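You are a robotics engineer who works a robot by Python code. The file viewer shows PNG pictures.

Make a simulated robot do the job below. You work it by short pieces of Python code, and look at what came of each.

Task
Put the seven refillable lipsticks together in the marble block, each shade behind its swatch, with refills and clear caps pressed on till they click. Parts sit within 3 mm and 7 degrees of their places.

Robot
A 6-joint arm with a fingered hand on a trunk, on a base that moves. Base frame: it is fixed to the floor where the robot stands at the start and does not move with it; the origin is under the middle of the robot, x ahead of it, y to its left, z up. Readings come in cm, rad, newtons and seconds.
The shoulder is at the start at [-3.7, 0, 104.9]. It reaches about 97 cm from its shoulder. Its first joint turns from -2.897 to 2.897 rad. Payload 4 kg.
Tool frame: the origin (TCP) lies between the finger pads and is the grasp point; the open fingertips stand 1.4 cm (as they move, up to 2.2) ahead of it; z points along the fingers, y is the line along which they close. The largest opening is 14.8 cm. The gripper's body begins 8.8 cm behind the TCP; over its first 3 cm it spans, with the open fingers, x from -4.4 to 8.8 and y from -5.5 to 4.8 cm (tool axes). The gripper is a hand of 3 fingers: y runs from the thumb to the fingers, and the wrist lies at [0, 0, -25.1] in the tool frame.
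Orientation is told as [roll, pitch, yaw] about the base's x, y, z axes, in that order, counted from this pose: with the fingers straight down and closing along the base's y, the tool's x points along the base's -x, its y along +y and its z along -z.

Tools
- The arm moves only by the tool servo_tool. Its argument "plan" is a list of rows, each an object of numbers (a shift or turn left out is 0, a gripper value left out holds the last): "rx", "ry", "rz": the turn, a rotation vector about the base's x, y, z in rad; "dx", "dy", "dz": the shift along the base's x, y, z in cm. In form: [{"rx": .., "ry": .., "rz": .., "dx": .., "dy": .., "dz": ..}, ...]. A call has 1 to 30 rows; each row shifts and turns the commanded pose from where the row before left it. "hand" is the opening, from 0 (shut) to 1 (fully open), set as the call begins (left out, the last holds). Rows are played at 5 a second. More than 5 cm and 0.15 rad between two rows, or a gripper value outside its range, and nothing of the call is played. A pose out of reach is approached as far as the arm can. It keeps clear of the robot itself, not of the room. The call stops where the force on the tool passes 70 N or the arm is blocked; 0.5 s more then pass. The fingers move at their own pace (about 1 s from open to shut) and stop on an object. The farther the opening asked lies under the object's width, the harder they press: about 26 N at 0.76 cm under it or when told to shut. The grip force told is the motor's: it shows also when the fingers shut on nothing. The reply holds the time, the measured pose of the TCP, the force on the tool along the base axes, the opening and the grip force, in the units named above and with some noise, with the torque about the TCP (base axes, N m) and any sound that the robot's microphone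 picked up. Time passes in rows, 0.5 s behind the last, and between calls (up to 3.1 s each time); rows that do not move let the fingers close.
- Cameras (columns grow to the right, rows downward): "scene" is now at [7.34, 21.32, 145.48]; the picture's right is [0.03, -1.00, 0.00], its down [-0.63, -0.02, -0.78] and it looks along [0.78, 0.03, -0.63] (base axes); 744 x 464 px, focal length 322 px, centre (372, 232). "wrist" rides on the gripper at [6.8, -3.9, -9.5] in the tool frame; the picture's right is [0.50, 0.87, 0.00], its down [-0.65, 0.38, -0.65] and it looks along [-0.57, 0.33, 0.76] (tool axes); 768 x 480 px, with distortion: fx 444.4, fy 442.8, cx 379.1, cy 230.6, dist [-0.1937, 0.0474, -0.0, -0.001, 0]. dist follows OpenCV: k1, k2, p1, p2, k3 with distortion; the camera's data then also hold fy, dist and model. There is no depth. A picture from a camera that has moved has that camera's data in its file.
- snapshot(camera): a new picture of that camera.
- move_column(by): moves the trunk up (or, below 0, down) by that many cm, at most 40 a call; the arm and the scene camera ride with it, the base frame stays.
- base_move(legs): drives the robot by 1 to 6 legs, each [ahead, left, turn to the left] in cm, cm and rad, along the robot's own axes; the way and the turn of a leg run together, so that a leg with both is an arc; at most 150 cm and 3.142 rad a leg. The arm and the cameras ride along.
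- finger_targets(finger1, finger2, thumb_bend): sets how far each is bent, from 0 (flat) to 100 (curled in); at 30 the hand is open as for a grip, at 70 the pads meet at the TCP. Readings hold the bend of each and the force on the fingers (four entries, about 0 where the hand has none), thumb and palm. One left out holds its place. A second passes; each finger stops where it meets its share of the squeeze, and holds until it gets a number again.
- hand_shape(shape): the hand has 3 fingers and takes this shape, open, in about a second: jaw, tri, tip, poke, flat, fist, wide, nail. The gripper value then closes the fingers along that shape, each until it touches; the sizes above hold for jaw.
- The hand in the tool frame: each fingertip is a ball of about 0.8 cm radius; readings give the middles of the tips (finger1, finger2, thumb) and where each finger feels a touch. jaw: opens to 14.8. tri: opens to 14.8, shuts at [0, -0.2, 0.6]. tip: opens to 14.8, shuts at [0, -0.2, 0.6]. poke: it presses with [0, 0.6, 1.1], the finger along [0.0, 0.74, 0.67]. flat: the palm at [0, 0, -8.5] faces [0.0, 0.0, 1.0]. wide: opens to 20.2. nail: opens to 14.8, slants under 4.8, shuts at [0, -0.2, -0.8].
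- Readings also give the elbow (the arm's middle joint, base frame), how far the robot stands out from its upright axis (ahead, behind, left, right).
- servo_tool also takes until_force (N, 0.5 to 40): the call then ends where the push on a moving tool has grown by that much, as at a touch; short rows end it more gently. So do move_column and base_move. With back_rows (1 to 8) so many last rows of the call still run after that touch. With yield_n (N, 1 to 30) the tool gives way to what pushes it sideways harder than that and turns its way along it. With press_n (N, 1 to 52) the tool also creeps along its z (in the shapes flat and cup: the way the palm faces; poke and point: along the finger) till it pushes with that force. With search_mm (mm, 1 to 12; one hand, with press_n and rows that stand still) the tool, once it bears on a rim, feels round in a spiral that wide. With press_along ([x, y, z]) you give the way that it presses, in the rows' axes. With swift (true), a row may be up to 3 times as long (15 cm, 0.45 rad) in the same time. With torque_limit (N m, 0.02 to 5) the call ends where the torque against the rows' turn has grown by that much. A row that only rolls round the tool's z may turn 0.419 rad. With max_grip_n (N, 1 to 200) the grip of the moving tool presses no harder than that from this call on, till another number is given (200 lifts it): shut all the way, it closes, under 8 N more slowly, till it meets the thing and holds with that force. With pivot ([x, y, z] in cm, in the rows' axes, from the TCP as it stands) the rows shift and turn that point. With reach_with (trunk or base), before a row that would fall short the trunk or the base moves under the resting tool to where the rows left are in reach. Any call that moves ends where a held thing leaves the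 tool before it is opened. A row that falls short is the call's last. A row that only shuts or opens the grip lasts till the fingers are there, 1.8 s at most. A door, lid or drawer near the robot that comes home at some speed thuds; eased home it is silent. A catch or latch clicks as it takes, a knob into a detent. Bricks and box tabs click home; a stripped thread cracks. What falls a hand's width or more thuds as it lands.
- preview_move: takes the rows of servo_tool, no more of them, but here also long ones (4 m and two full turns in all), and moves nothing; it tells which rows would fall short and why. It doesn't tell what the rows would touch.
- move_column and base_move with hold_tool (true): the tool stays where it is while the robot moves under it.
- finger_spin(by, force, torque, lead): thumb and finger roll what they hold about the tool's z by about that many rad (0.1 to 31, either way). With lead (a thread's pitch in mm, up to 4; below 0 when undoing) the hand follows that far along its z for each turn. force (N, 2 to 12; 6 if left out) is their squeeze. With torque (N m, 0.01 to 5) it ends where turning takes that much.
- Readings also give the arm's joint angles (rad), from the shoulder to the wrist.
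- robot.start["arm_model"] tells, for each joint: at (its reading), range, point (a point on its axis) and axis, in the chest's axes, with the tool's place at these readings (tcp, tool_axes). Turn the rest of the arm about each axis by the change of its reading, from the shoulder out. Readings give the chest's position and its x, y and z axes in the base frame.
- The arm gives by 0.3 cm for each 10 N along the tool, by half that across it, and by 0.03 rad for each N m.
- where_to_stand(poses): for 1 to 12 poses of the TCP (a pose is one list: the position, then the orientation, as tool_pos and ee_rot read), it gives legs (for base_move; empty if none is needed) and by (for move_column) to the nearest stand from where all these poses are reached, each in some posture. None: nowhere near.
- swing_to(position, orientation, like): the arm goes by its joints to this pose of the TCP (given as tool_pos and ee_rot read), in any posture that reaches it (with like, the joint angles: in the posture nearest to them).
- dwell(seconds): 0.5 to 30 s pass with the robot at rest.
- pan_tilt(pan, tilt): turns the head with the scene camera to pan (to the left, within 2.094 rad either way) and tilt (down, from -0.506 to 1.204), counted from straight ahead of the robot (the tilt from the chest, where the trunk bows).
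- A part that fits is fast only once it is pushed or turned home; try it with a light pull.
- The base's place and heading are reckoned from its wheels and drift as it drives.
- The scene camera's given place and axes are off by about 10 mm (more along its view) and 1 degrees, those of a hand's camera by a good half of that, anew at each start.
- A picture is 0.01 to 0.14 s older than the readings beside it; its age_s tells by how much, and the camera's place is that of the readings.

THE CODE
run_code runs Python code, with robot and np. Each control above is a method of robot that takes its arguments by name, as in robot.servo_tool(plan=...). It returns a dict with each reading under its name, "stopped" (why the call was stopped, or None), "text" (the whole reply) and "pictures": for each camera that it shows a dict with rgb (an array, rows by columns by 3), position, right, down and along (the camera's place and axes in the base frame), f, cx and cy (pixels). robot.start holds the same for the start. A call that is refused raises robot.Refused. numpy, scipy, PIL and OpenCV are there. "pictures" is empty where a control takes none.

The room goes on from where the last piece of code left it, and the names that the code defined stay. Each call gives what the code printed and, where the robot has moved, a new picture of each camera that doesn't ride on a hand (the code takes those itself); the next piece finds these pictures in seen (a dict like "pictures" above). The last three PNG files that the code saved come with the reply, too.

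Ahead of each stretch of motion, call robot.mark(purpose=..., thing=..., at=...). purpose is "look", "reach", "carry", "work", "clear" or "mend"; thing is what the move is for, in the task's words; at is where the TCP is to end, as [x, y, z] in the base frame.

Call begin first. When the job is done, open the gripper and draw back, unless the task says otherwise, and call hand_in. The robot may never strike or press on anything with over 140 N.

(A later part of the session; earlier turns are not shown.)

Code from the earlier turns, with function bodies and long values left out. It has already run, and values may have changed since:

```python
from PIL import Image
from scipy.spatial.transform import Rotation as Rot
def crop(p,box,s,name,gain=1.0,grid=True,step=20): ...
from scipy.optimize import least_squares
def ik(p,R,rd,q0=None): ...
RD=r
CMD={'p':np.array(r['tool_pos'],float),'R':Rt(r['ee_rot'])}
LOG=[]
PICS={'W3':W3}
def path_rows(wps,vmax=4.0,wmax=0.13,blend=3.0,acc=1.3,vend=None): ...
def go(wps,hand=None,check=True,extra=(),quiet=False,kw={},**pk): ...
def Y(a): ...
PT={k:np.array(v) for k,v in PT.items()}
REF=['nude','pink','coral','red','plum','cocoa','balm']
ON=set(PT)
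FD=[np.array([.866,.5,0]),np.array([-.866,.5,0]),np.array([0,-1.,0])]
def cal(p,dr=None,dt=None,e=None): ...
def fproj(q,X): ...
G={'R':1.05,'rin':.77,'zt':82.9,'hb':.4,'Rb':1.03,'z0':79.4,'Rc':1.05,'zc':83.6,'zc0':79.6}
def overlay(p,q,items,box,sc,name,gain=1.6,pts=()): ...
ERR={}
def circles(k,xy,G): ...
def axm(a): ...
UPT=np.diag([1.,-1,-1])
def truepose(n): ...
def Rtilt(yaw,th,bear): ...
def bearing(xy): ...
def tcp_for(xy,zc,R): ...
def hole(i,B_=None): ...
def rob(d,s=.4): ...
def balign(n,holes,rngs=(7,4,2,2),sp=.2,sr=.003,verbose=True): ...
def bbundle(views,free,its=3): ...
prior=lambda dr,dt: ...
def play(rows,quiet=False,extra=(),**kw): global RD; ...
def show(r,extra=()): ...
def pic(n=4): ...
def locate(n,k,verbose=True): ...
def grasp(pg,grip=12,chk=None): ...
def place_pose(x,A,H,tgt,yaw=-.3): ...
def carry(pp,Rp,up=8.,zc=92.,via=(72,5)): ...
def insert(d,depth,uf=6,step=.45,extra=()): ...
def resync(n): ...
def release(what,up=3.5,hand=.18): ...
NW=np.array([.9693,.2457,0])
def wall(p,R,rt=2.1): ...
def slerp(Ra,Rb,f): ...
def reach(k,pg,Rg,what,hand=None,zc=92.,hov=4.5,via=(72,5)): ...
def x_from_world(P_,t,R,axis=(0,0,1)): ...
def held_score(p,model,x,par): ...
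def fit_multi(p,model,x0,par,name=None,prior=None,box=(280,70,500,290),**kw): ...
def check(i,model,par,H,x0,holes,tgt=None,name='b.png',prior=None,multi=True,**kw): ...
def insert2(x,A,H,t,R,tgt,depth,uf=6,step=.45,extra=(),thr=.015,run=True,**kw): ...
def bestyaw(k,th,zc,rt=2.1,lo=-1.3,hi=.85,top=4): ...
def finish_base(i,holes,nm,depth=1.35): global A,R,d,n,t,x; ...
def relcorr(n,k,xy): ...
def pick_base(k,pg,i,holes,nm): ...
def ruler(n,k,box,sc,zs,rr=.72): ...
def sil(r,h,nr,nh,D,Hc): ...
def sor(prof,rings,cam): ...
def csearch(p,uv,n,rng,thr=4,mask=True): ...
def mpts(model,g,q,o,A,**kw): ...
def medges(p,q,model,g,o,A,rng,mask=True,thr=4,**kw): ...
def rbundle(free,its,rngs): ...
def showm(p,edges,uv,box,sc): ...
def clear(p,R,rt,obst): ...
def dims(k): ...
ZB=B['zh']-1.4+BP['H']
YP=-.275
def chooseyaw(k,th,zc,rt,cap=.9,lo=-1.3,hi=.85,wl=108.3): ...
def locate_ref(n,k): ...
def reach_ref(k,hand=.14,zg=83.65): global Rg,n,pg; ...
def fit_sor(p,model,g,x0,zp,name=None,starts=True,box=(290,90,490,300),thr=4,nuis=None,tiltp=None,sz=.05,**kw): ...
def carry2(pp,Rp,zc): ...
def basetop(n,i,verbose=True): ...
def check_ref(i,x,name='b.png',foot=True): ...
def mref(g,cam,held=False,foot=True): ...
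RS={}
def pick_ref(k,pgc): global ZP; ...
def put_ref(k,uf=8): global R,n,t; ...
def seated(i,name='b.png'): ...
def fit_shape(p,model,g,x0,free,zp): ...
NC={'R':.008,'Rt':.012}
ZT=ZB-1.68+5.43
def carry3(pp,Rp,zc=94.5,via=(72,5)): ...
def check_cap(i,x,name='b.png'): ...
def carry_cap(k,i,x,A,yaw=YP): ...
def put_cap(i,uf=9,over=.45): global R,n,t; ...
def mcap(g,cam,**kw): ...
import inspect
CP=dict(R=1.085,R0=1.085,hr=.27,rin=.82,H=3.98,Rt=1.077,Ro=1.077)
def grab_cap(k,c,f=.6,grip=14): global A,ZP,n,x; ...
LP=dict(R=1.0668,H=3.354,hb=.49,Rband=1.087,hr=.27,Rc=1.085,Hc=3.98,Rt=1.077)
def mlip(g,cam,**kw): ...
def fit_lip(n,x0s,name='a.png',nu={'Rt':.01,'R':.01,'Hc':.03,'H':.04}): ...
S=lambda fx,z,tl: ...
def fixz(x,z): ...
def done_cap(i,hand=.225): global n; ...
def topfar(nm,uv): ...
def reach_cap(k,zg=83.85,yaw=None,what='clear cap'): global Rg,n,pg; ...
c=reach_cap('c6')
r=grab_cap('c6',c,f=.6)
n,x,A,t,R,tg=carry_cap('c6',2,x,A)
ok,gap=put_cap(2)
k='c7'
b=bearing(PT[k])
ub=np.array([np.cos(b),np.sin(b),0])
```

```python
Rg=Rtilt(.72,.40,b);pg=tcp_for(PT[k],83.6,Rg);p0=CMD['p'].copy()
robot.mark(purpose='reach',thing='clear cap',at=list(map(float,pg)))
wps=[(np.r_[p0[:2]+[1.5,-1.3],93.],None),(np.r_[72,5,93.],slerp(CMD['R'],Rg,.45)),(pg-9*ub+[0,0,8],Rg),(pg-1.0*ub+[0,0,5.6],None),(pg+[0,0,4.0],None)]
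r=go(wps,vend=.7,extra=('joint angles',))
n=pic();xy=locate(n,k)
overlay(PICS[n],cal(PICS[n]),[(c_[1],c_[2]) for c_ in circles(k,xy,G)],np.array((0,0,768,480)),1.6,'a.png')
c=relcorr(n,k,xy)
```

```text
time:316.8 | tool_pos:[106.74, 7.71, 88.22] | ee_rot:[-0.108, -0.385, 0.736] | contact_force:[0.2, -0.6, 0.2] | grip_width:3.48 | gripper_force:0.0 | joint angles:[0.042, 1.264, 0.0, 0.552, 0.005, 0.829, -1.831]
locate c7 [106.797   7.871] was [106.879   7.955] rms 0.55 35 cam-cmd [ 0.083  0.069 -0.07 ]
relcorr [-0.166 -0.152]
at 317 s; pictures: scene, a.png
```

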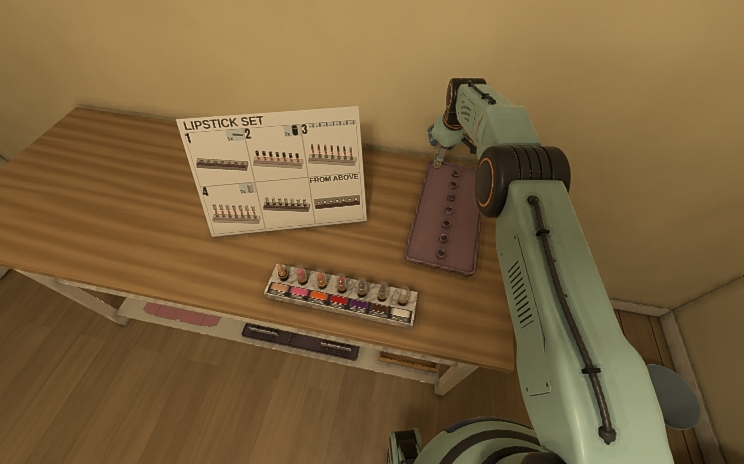

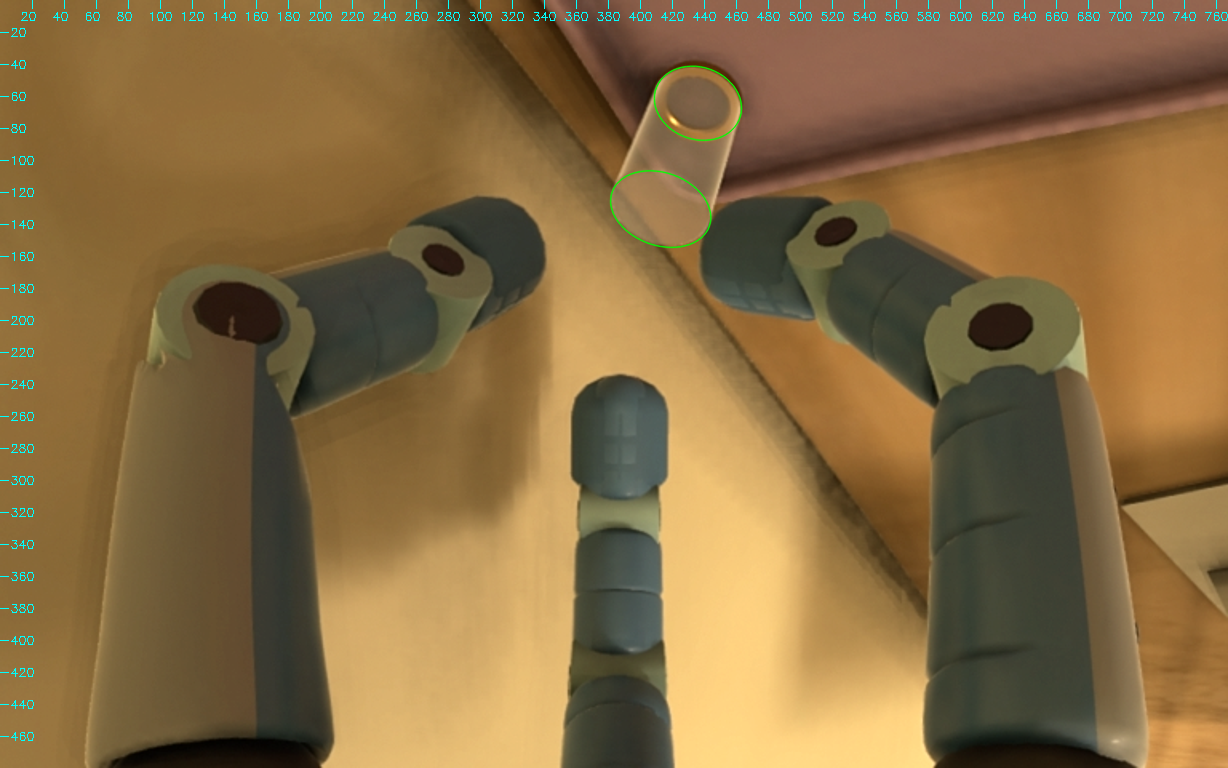

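```python
pg2=pg+c*.8
r=go([(pg2,None)],vmax=1.6,acc=.8,vend=.35);assert not r['stopped'],r['text']
n=pic();ZP=float((CMD['p']+CMD['R'][:,2]*.58)[2]-G['z0'])
x0=x_from_world(np.r_[PT[k]+c[:2],G['z0']],CMD['p'],CMD['R']);print('x0',x0)
x,A=fit_sor(PICS[n],mcap,CP,x0,ZP,nuis=NC,thr=2.5,name='b.png',box=(300,70,520,290),sz=.1)
ctr=x[:3]+A[:,2]*((.58-x[2])/A[2,2]);print('at tips',ctr,'axis',CMD['R']@A[:,2])
```

```text
time:318.1 | tool_pos:[106.59, 7.58, 84.19] | ee_rot:[-0.106, -0.387, 0.737] | contact_force:[0.6, 1.5, -0.2] | grip_width:3.48 | gripper_force:0.0
x0 [ 1.092  0.277  3.133 -0.103  0.387]
held foot [ 1.141  0.186  3.078 -0.095  0.397  1.078  1.062] sd [0.012 0.012 0.027 0.004 0.007] score 68.5 of 91 grip h 2.751 prior 2.79
at tips [ 0.089 -0.066  0.58 ] axis [0.003 0.012 1.   ]
at 318 s; pictures: scene, b.png
```

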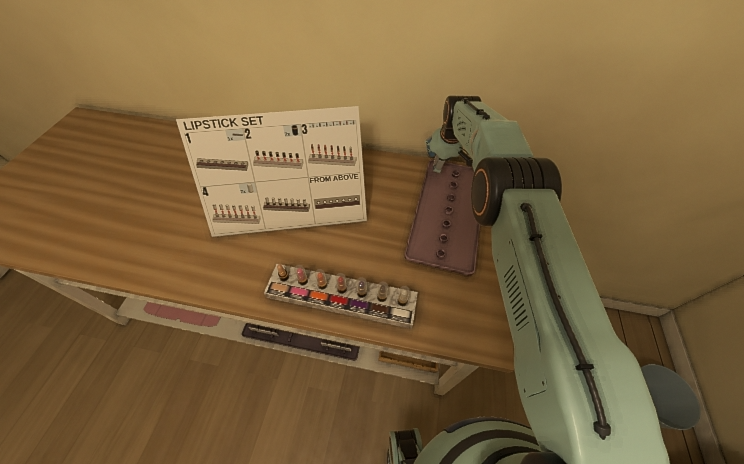

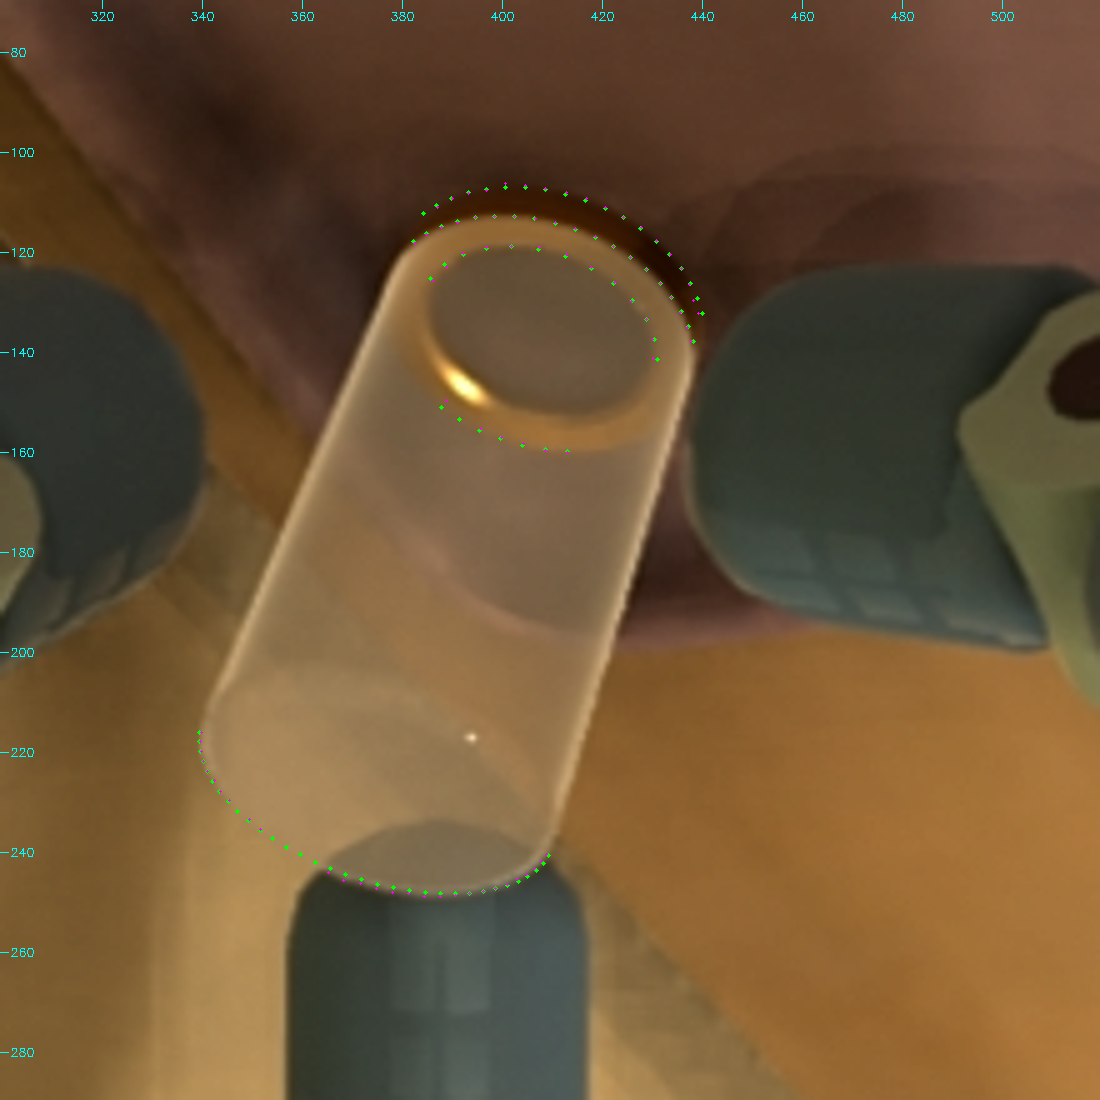

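```python
r=play([dict(dz=0)],hand=0.0,max_grip_n=12,extra=('finger forces','fingertips'))
def fit_cap_multi(n,xref,ZP,name,fr=(1,.85,.7,.55,.4),box=(300,70,520,290)):
    import io,contextlib
    best=None;Ar=axm(xref[3:5])@UPT;ctr=xref[:3]+Ar[:,2]*((.58-xref[2])/Ar[2,2])
    for f_ in fr:
        w_=xref[3:5]*f_;A_=axm(w_)@UPT;x0=np.r_[ctr-A_[:,2]*ZP,w_]
        s=io.StringIO()
        with contextlib.redirect_stdout(s): xx,AA=fit_sor(PICS[n],mcap,CP,x0,ZP,nuis=NC,thr=2.5,sz=.1)
        sc=float(s.getvalue().split('score')[1].split()[0])
        if best is None or sc>best[0]:best=(sc,xx)
    return fit_sor(PICS[n],mcap,CP,best[1],ZP,nuis=NC,thr=2.5,sz=.1,name=name,box=box,starts=False)
xfree=x.copy();n=pic(4);x,A=fit_cap_multi(n,xfree,ZP,'b.png');print('axis',CMD['R']@A[:,2])
```

```text
time:319.6 | tool_pos:[106.58, 7.57, 84.23] | ee_rot:[-0.106, -0.387, 0.737] | contact_force:[0.4, -0.5, 0.4] | grip_width:1.77 | gripper_force:8.5 | finger forces:[6.9, 7.4, 0.0, 0.0, 7.6, 0.0] | fingertips:[[1.46, 0.85, 0.6], [-1.28, 0.82, 0.53], [0.02, -1.71, 0.65]]
   >> mean force: [-0.17, -0.06, 0.24]
   >> touch: [[0.96, 0.51, 0.68], [-0.82, 0.55, 0.41], [0.04, -1.13, 0.47]]
held foot [ 1.052  0.085  3.064 -0.077  0.278  1.081  1.066] sd [0.012 0.011 0.028 0.003 0.006] score 73.7 of 91 grip h 2.676 prior 2.79
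axis [-0.098 -0.052  0.994]
at 320 s; pictures: scene, b.png
```

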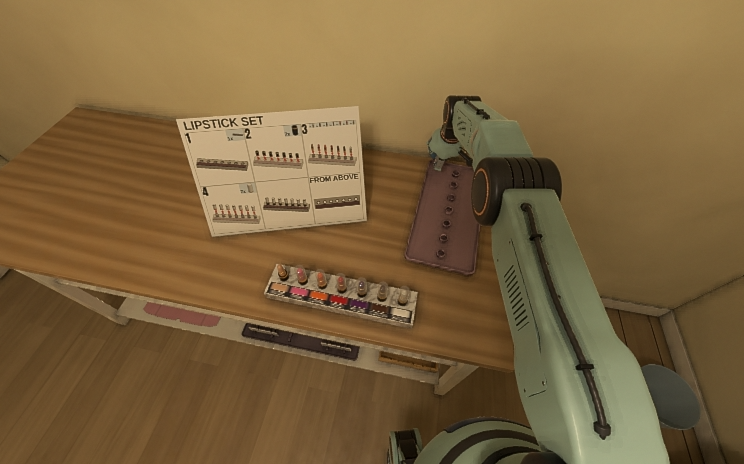

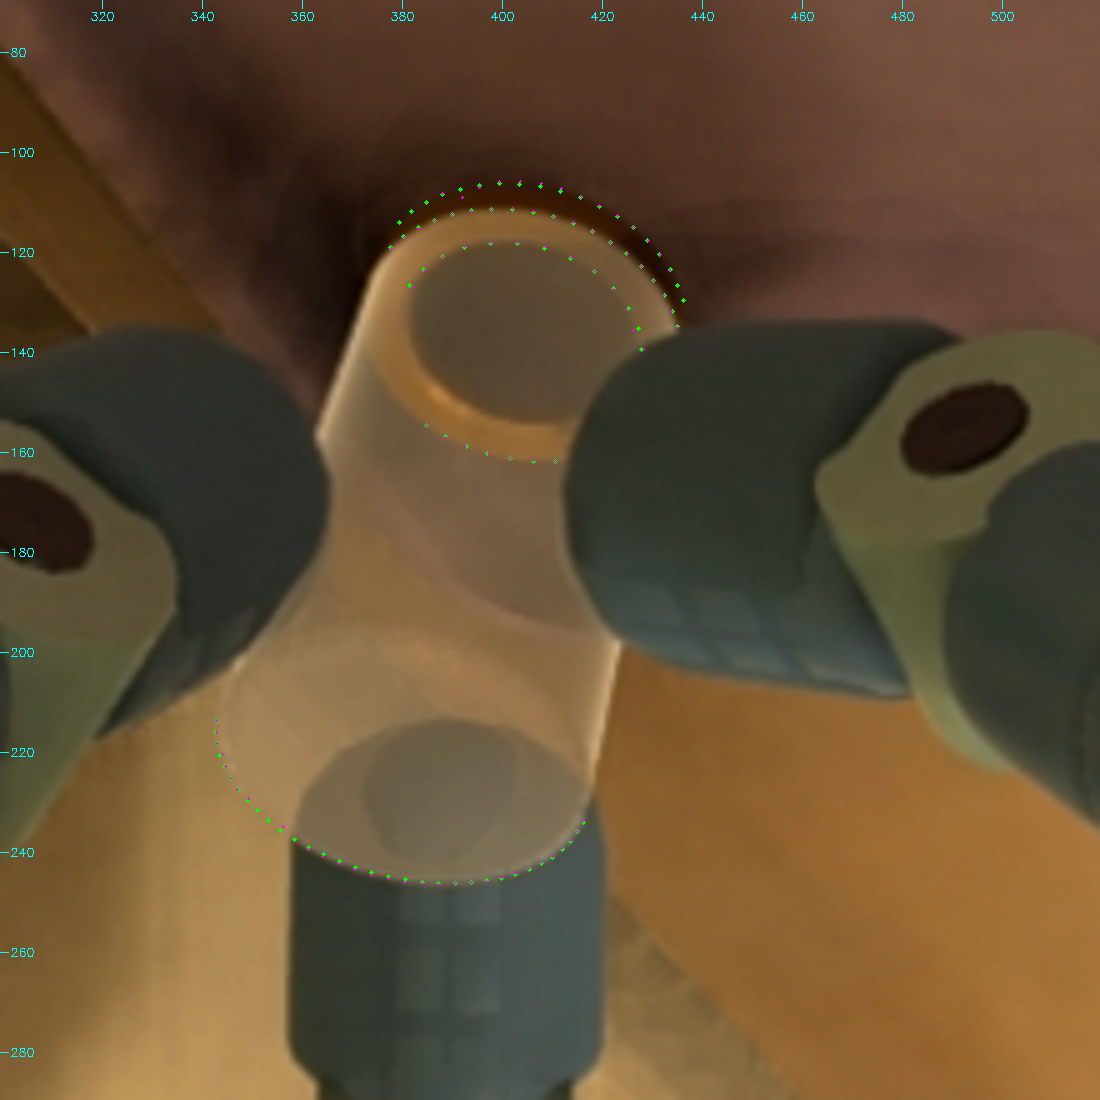

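```python
Ar=A;ctr=x[:3]+Ar[:,2]*((.58-x[2])/Ar[2,2]);w_=x[3:5]*.9;Ae=axm(w_)@UPT;xe=np.r_[ctr-Ae[:,2]*2.7,w_];print(ctr,xe)
pp,Rp=place_pose(xe,Ae,0,np.r_[RS[1][:2],ZT+.85],YP)
print('clear at the end',clear(pp-[0,0,ZT+.85-ZB],Rp,2.55,{2:(hole(2)[:2],1.085,88.7)}),ik(pp,Rp,RD,[-.7,.7,0,1.6,-.1,.6,0]),ik(pp-[0,0,4.6],Rp,RD,[-.7,.7,0,1.6,-.1,.6,0]))
p0=CMD['p'].copy()
wps=[(p0+[0,0,3.5]-.5*ub,None),(p0+[0,0,8.5]-9*ub,None),(np.r_[72,7,94.5],slerp(CMD['R'],Rp,.65)),(np.r_[pp[:2],pp[2]+2.6],Rp),(pp,None)]
robot.mark(purpose='carry',thing='clear cap to the nude lipstick',at=list(map(float,pp-[0,0,ZT+.85-ZB])))
r=go(wps,vend=.5,extra=('joint angles','finger forces'));ON.discard('c7')
n=pic(6);balign(n,[]);t,R=truepose(n);ZP=2.75
x,A=fit_cap_multi(n,x,ZP,'b.png',fr=(1.1,1,.85,.7,.5,.3),box=(270,20,510,280))
tg=basetop(n,1);ft_=t+R@x[:3];print('true-cmd',t-CMD['p'],'target-foot',tg-ft_,'axis',R@A[:,2])
```

```text
[ 0.342 -0.112  0.58 ] [ 1.01   0.073  3.189 -0.07   0.25 ]
clear at the end (0.43, 2) (array([-0.86 ,  0.818,  0.   ,  1.386, -0.383,  0.997,  0.296]), np.float64(7.966371661654276e-14)) (array([-0.855,  0.896,  0.   ,  1.383, -0.404,  0.926,  0.326]), np.float64(6.0926460172382e-14))
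time:324.2 | tool_pos:[52.33, 27.36, 92.57] | ee_rot:[-0.071, -0.25, -0.267] | contact_force:[-0.9, -0.3, -0.1] | grip_width:1.87 | gripper_force:9.1 | joint angles:[-0.862, 0.817, 0.0, 1.391, -0.384, 0.995, 0.3] | finger forces:[6.3, 7.7, 0.1, 0.0, 8.8, 0.0]
   >> touch: [[1.01, 0.48, 0.64], [-0.84, 0.53, 0.5], [0.02, -1.04, 0.52]]
align W133 [0.043, 0.0109, 0.0185, -0.0005, -0.0002, 0.0013] n 7 rms 0.1 sd [0.093 0.195 0.185]
held foot [ 0.918  0.045  3.101 -0.064  0.25   1.076  1.068] sd [0.012 0.011 0.028 0.003 0.006] score 74.1 of 91 grip h 2.668 prior 2.75
base top - hole [0.055 0.018] 36 rms 0.21
true-cmd [-0.064  0.056  0.044] target-foot [ 0.005  0.001 -4.753] axis [0.001 0.006 1.   ]
at 324 s; pictures: scene, b.png
```

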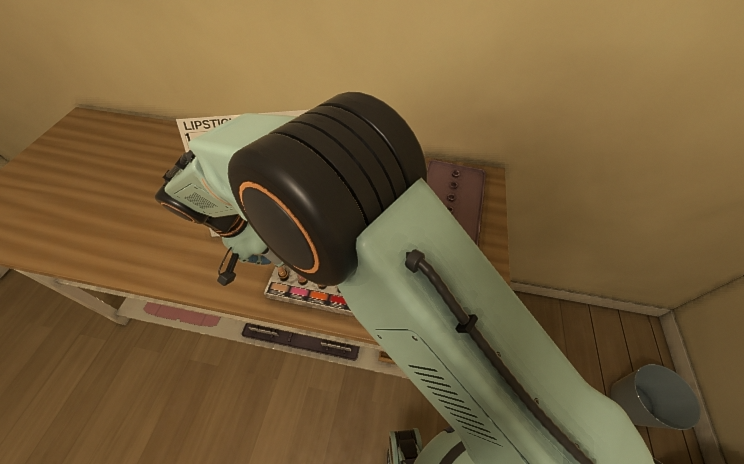

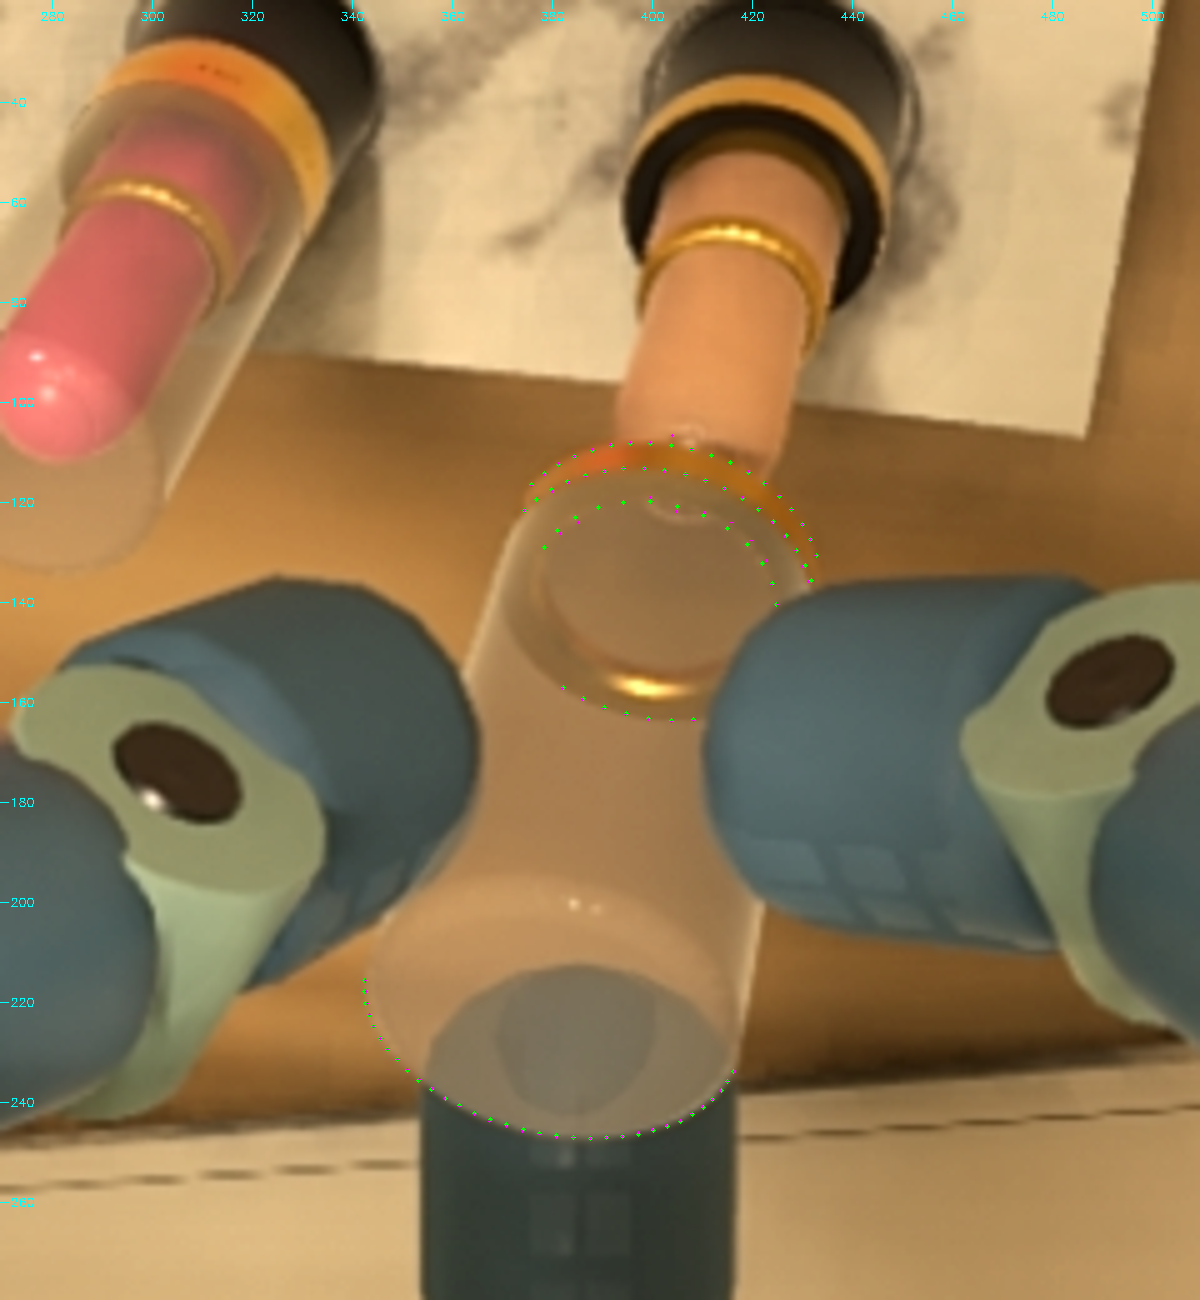

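```python
ok,gap=put_cap(1,over=.5);print(ok,gap)
```

```text
corr [ 0.005  0.001 -4.753] [0. 0. 0.]
time:327.3 | tool_pos:[52.46, 27.4, 88.17] | ee_rot:[-0.069, -0.247, -0.267] | contact_force:[-1.2, -0.1, 2.0] | grip_width:1.99 | gripper_force:11.0 | finger forces:[10.1, 9.9, 0.1, 0.1, 11.3, 0.0]
   >> touch: [[1.0, 0.45, 0.61], [-0.88, 0.53, 0.42], [-0.04, -1.04, 0.57]]
   >> heard: snap
   >> stopped in row 12: the force on the tool changed by as much as was asked; the commanded pose now lies on the row's line, as far along as the tool got
align W134 [0.0057, -0.0342, -0.002, -0.0002, -0.0002, -0.0013] n 78 rms 0.29 sd [0.021 0.009 0.026]
gap 0.222275613287934
True 0.222275613287934
at 327 s; pictures: scene, c.png
```

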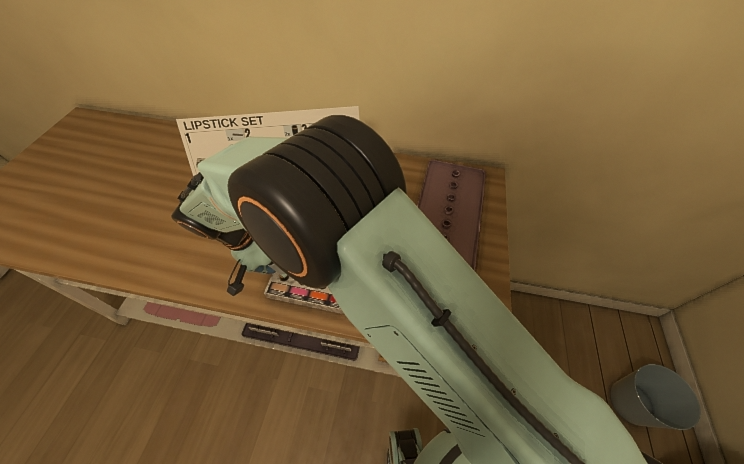

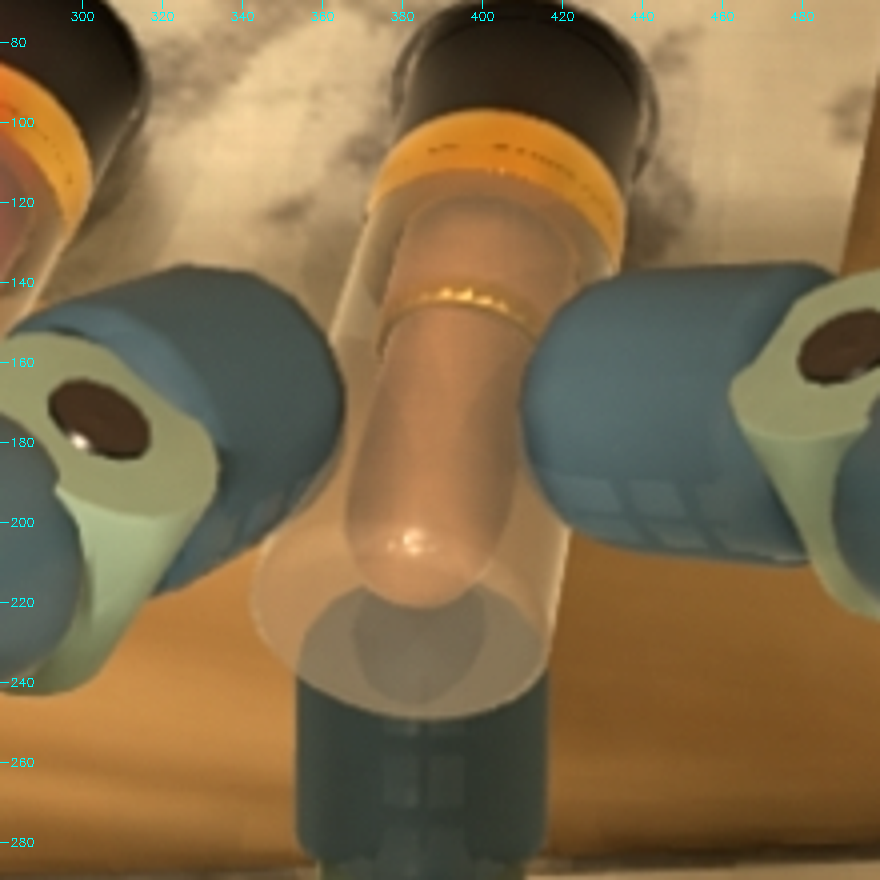

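```python
r=release('capped nude lipstick',up=3.8,hand=.26)
n=pic();crop(PICS[n],(200,0,560,260),3.2,'b.png',1.3)
```

```text
time:329.6 | tool_pos:[52.53, 27.37, 91.96] | ee_rot:[-0.07, -0.249, -0.266] | contact_force:[0.1, 0.3, 0.5] | grip_width:3.81 | gripper_force:0.0
at 330 s; pictures: scene, b.png
```

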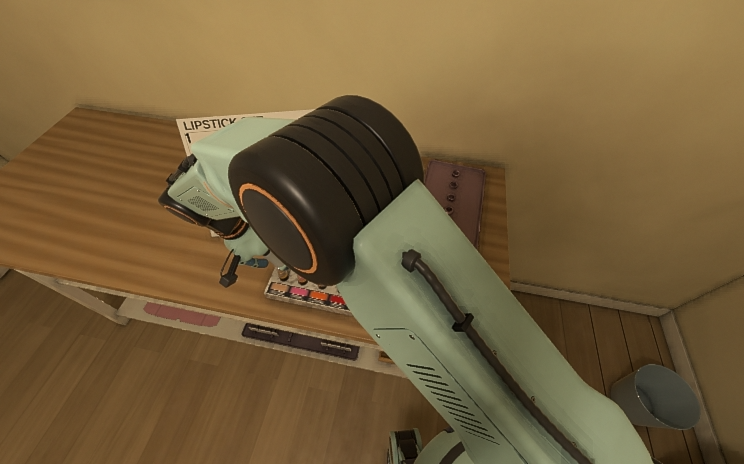

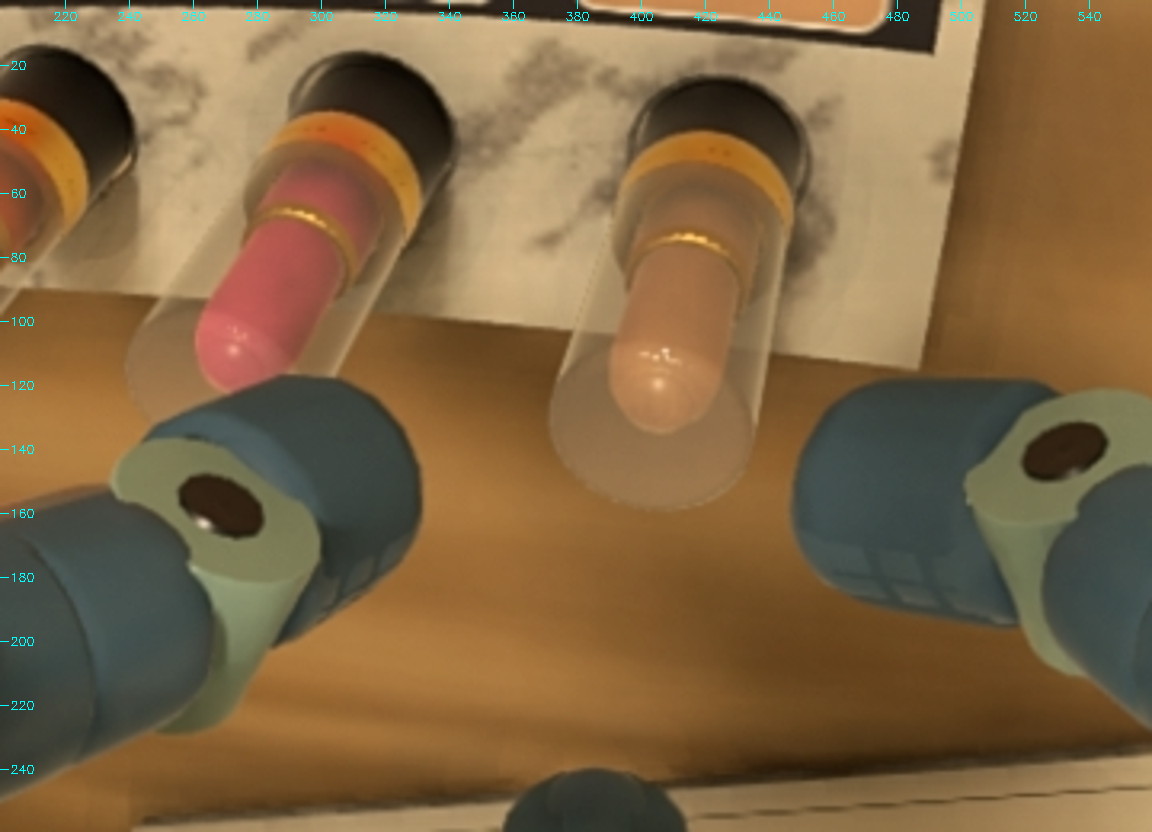

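```python
pe=np.r_[hole(4)[:2]-7.5*np.array([.969,.246]),104.]
robot.mark(purpose='clear',thing='finished lipstick set',at=list(map(float,pe)))
r=go([(CMD['p']+[-.5,-.5,5.5],None),(pe,Y(YP))],hand=1.0,vend=.8,extra=('joint angles',))
n=pic(8);crop(PICS[n],(0,0,768,480),1.6,'a.png',1.3,step=40);crop(PICS[n],(160,40,620,240),3.2,'b.png',1.3,step=40)
```

```text
time:331.9 | tool_pos:[48.44, 11.17, 104.04] | ee_rot:[-0.001, -0.006, -0.273] | contact_force:[-0.8, 0.4, 0.0] | grip_width:14.77 | gripper_force:0.1 | joint angles:[-0.749, 0.215, 0.0, 2.044, -0.099, 0.815, 0.019]
at 332 s; pictures: scene, a.png, b.png
```

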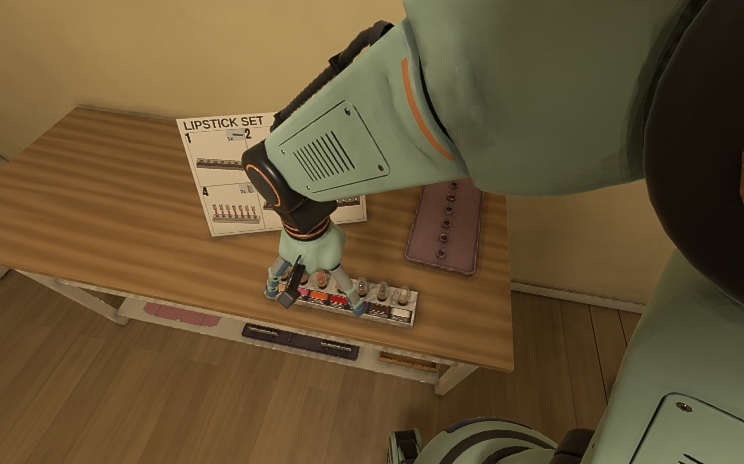

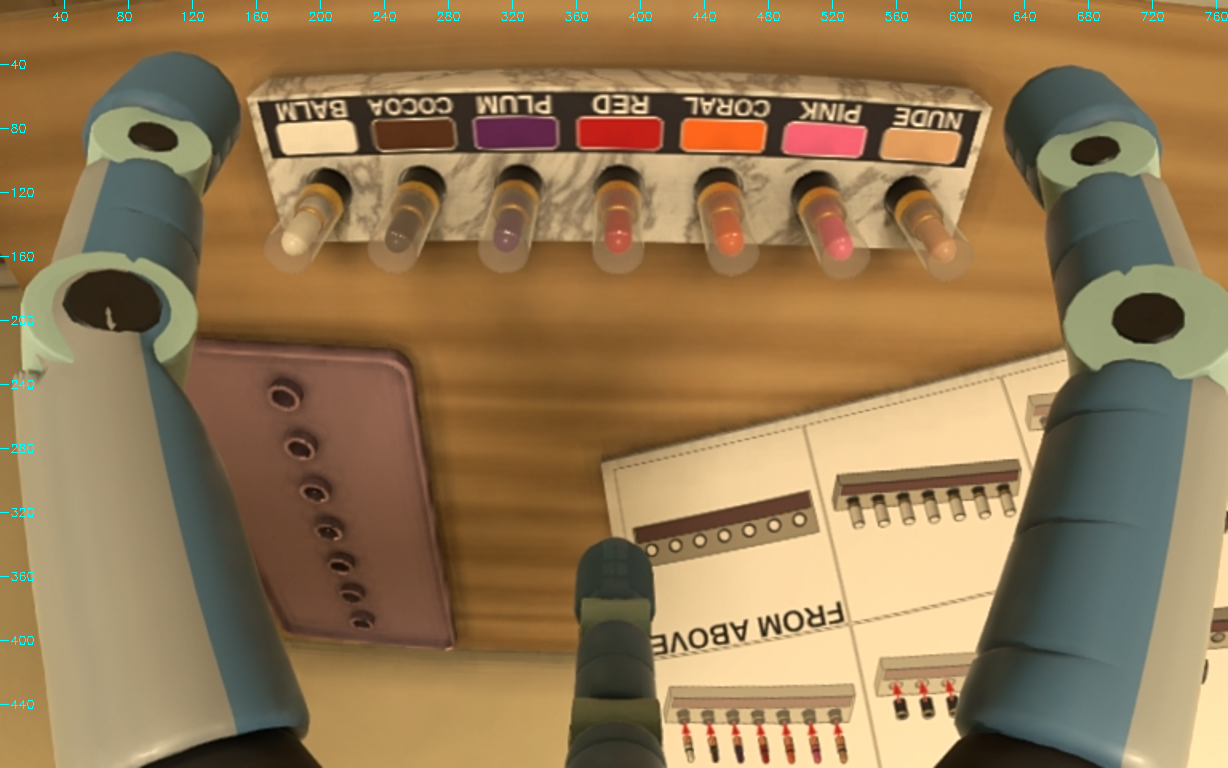

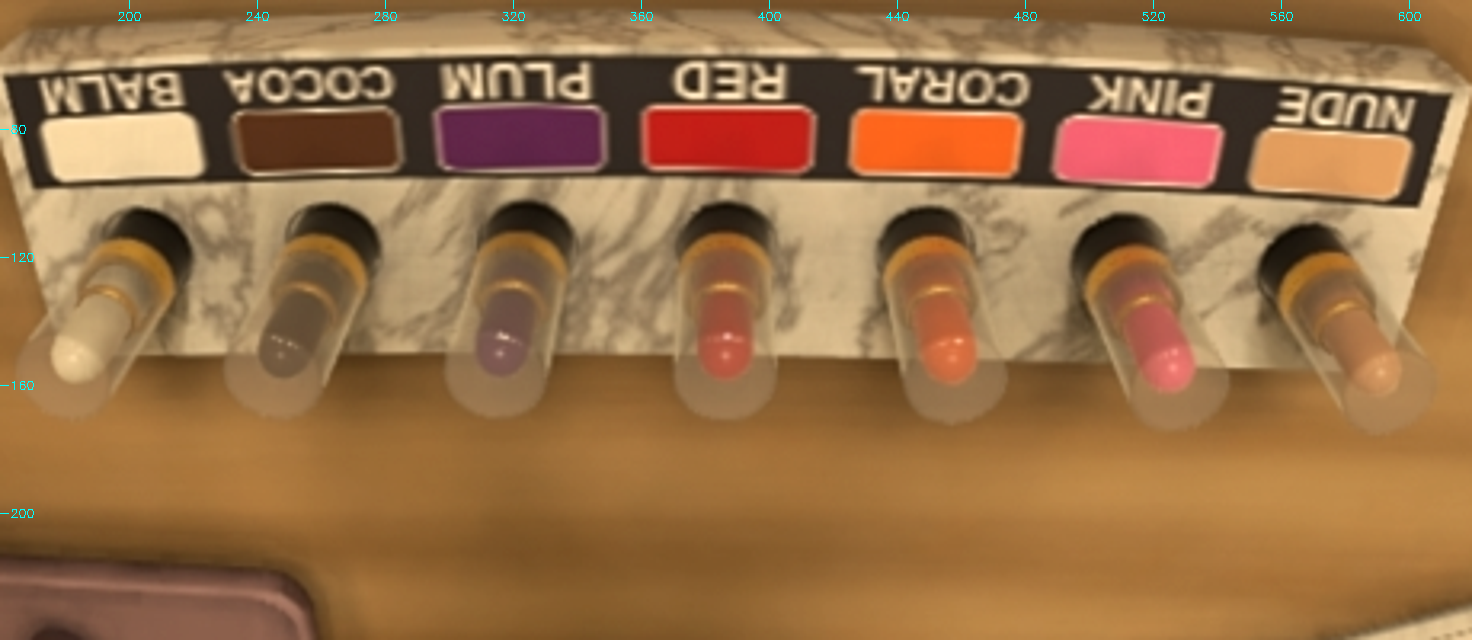

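```python
balign(n,[]);p=PICS[n];q=cal(p,e=ERR[n])
def mlip2(g,cam,**kw):
    H=g['H'];hs=np.linspace(H+.6,H+g['Hc']-.2,12);o=np.ones(12)
    rings=[(H-g['hb'],g['Rband'],-1.,1.,13),(H+g['hr'],g['Rc'],-1.0,1.0,13),(H+g['Hc'],g['Rt'],1.7,2*np.pi-1.7,21)]
    return sor((o*g['Rt'],hs,o,0*o),rings,cam)
E=[];U=[]
for i in range(1,8):
    o0=np.r_[hole(i)[:2],ZB-LP['H']];y=np.zeros(4)
    pose=lambda y:(o0+[y[0],y[1],0],Rot.from_rotvec([y[2],y[3],0]).as_matrix())
    for rg in(3,2,1.5):
        ii,e,nn,uv=medges(p,q,mlip2,LP,*pose(y),int(np.ceil(rg)),mask=False,thr=1.5)
        s=least_squares(lambda y:rob(((fproj(q,mpts(mlip2,LP,q,*pose(y))[0][ii])-e)*nn).sum(1)),y);y=s.x
    o_,A_=pose(y);top=o_+A_[:,2]*(LP['H']+LP['Hc'])
    print(REF[i-1],'band off mm',((o_+A_[:,2]*LP['H']-o0)[:2]*10).round(1),'top off mm',((top-o0)[:2]*10).round(1),'tilt deg',np.degrees(np.hypot(*y[2:])).round(1),'rms',np.sqrt(np.mean(s.fun**2)).round(2),len(ii))
    E.append(e);U.append(fproj(q,mpts(mlip2,LP,q,o0,np.eye(3))[0]))
Image.fromarray(showm(p,np.vstack(E)[:0],np.vstack(U),(160,90,620,190),4)).save('a.png')
```

```text
align W136 [-0.0302, 0.0445, 0.0766, 0.0005, 0.0014, 0.001] n 168 rms 0.34 sd [0.059 0.047 0.025]
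nude band off mm [ 0.2 -0.3] top off mm [0.1 1.5] tilt deg 2.6 rms 0.36 69
pink band off mm [ 1.1 -0.2] top off mm [1.6 1.2] tilt deg 2.2 rms 0.35 68
coral band off mm [ 0.6 -0.6] top off mm [1.3 0.3] tilt deg 1.7 rms 0.39 65
red band off mm [0.5 0.1] top off mm [1.4 0. ] tilt deg 1.4 rms 0.47 62
plum band off mm [ 0.5 -0.2] top off mm [ 1.5 -0.2] tilt deg 1.4 rms 0.3 68
cocoa band off mm [0.7 0.4] top off mm [ 1.4 -0. ] tilt deg 1.2 rms 0.33 66
balm band off mm [0.7 0.8] top off mm [1.2 0. ] tilt deg 1.4 rms 0.39 69
at 332 s; pictures: a.png
```

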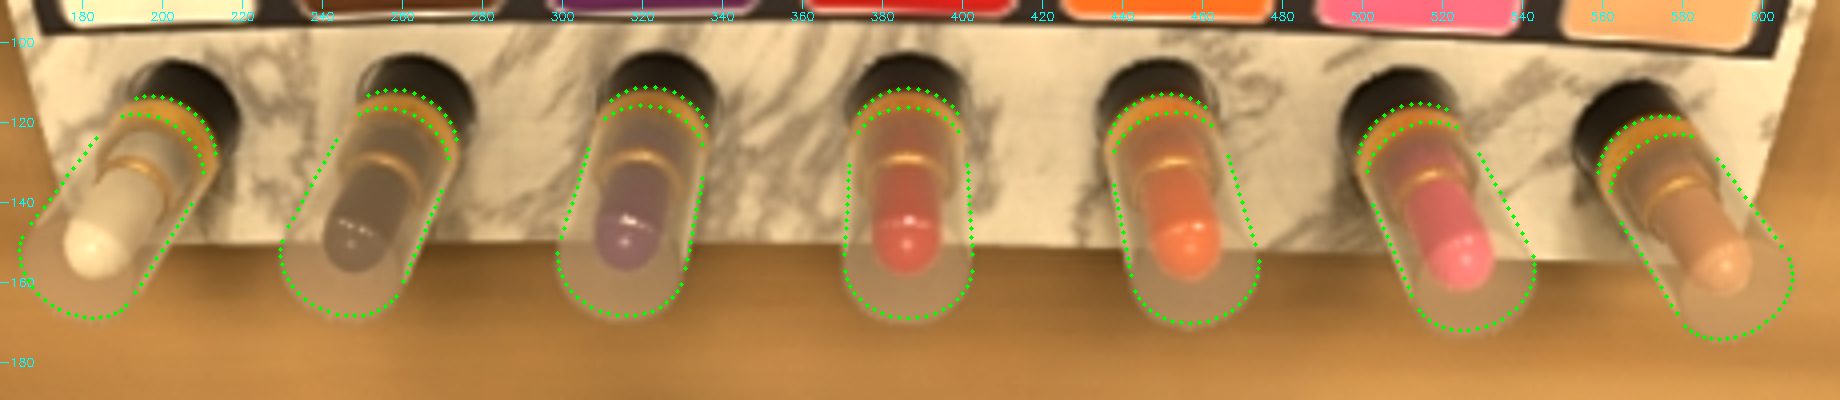

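Request:
hand_in()

```text
Handed in.
```

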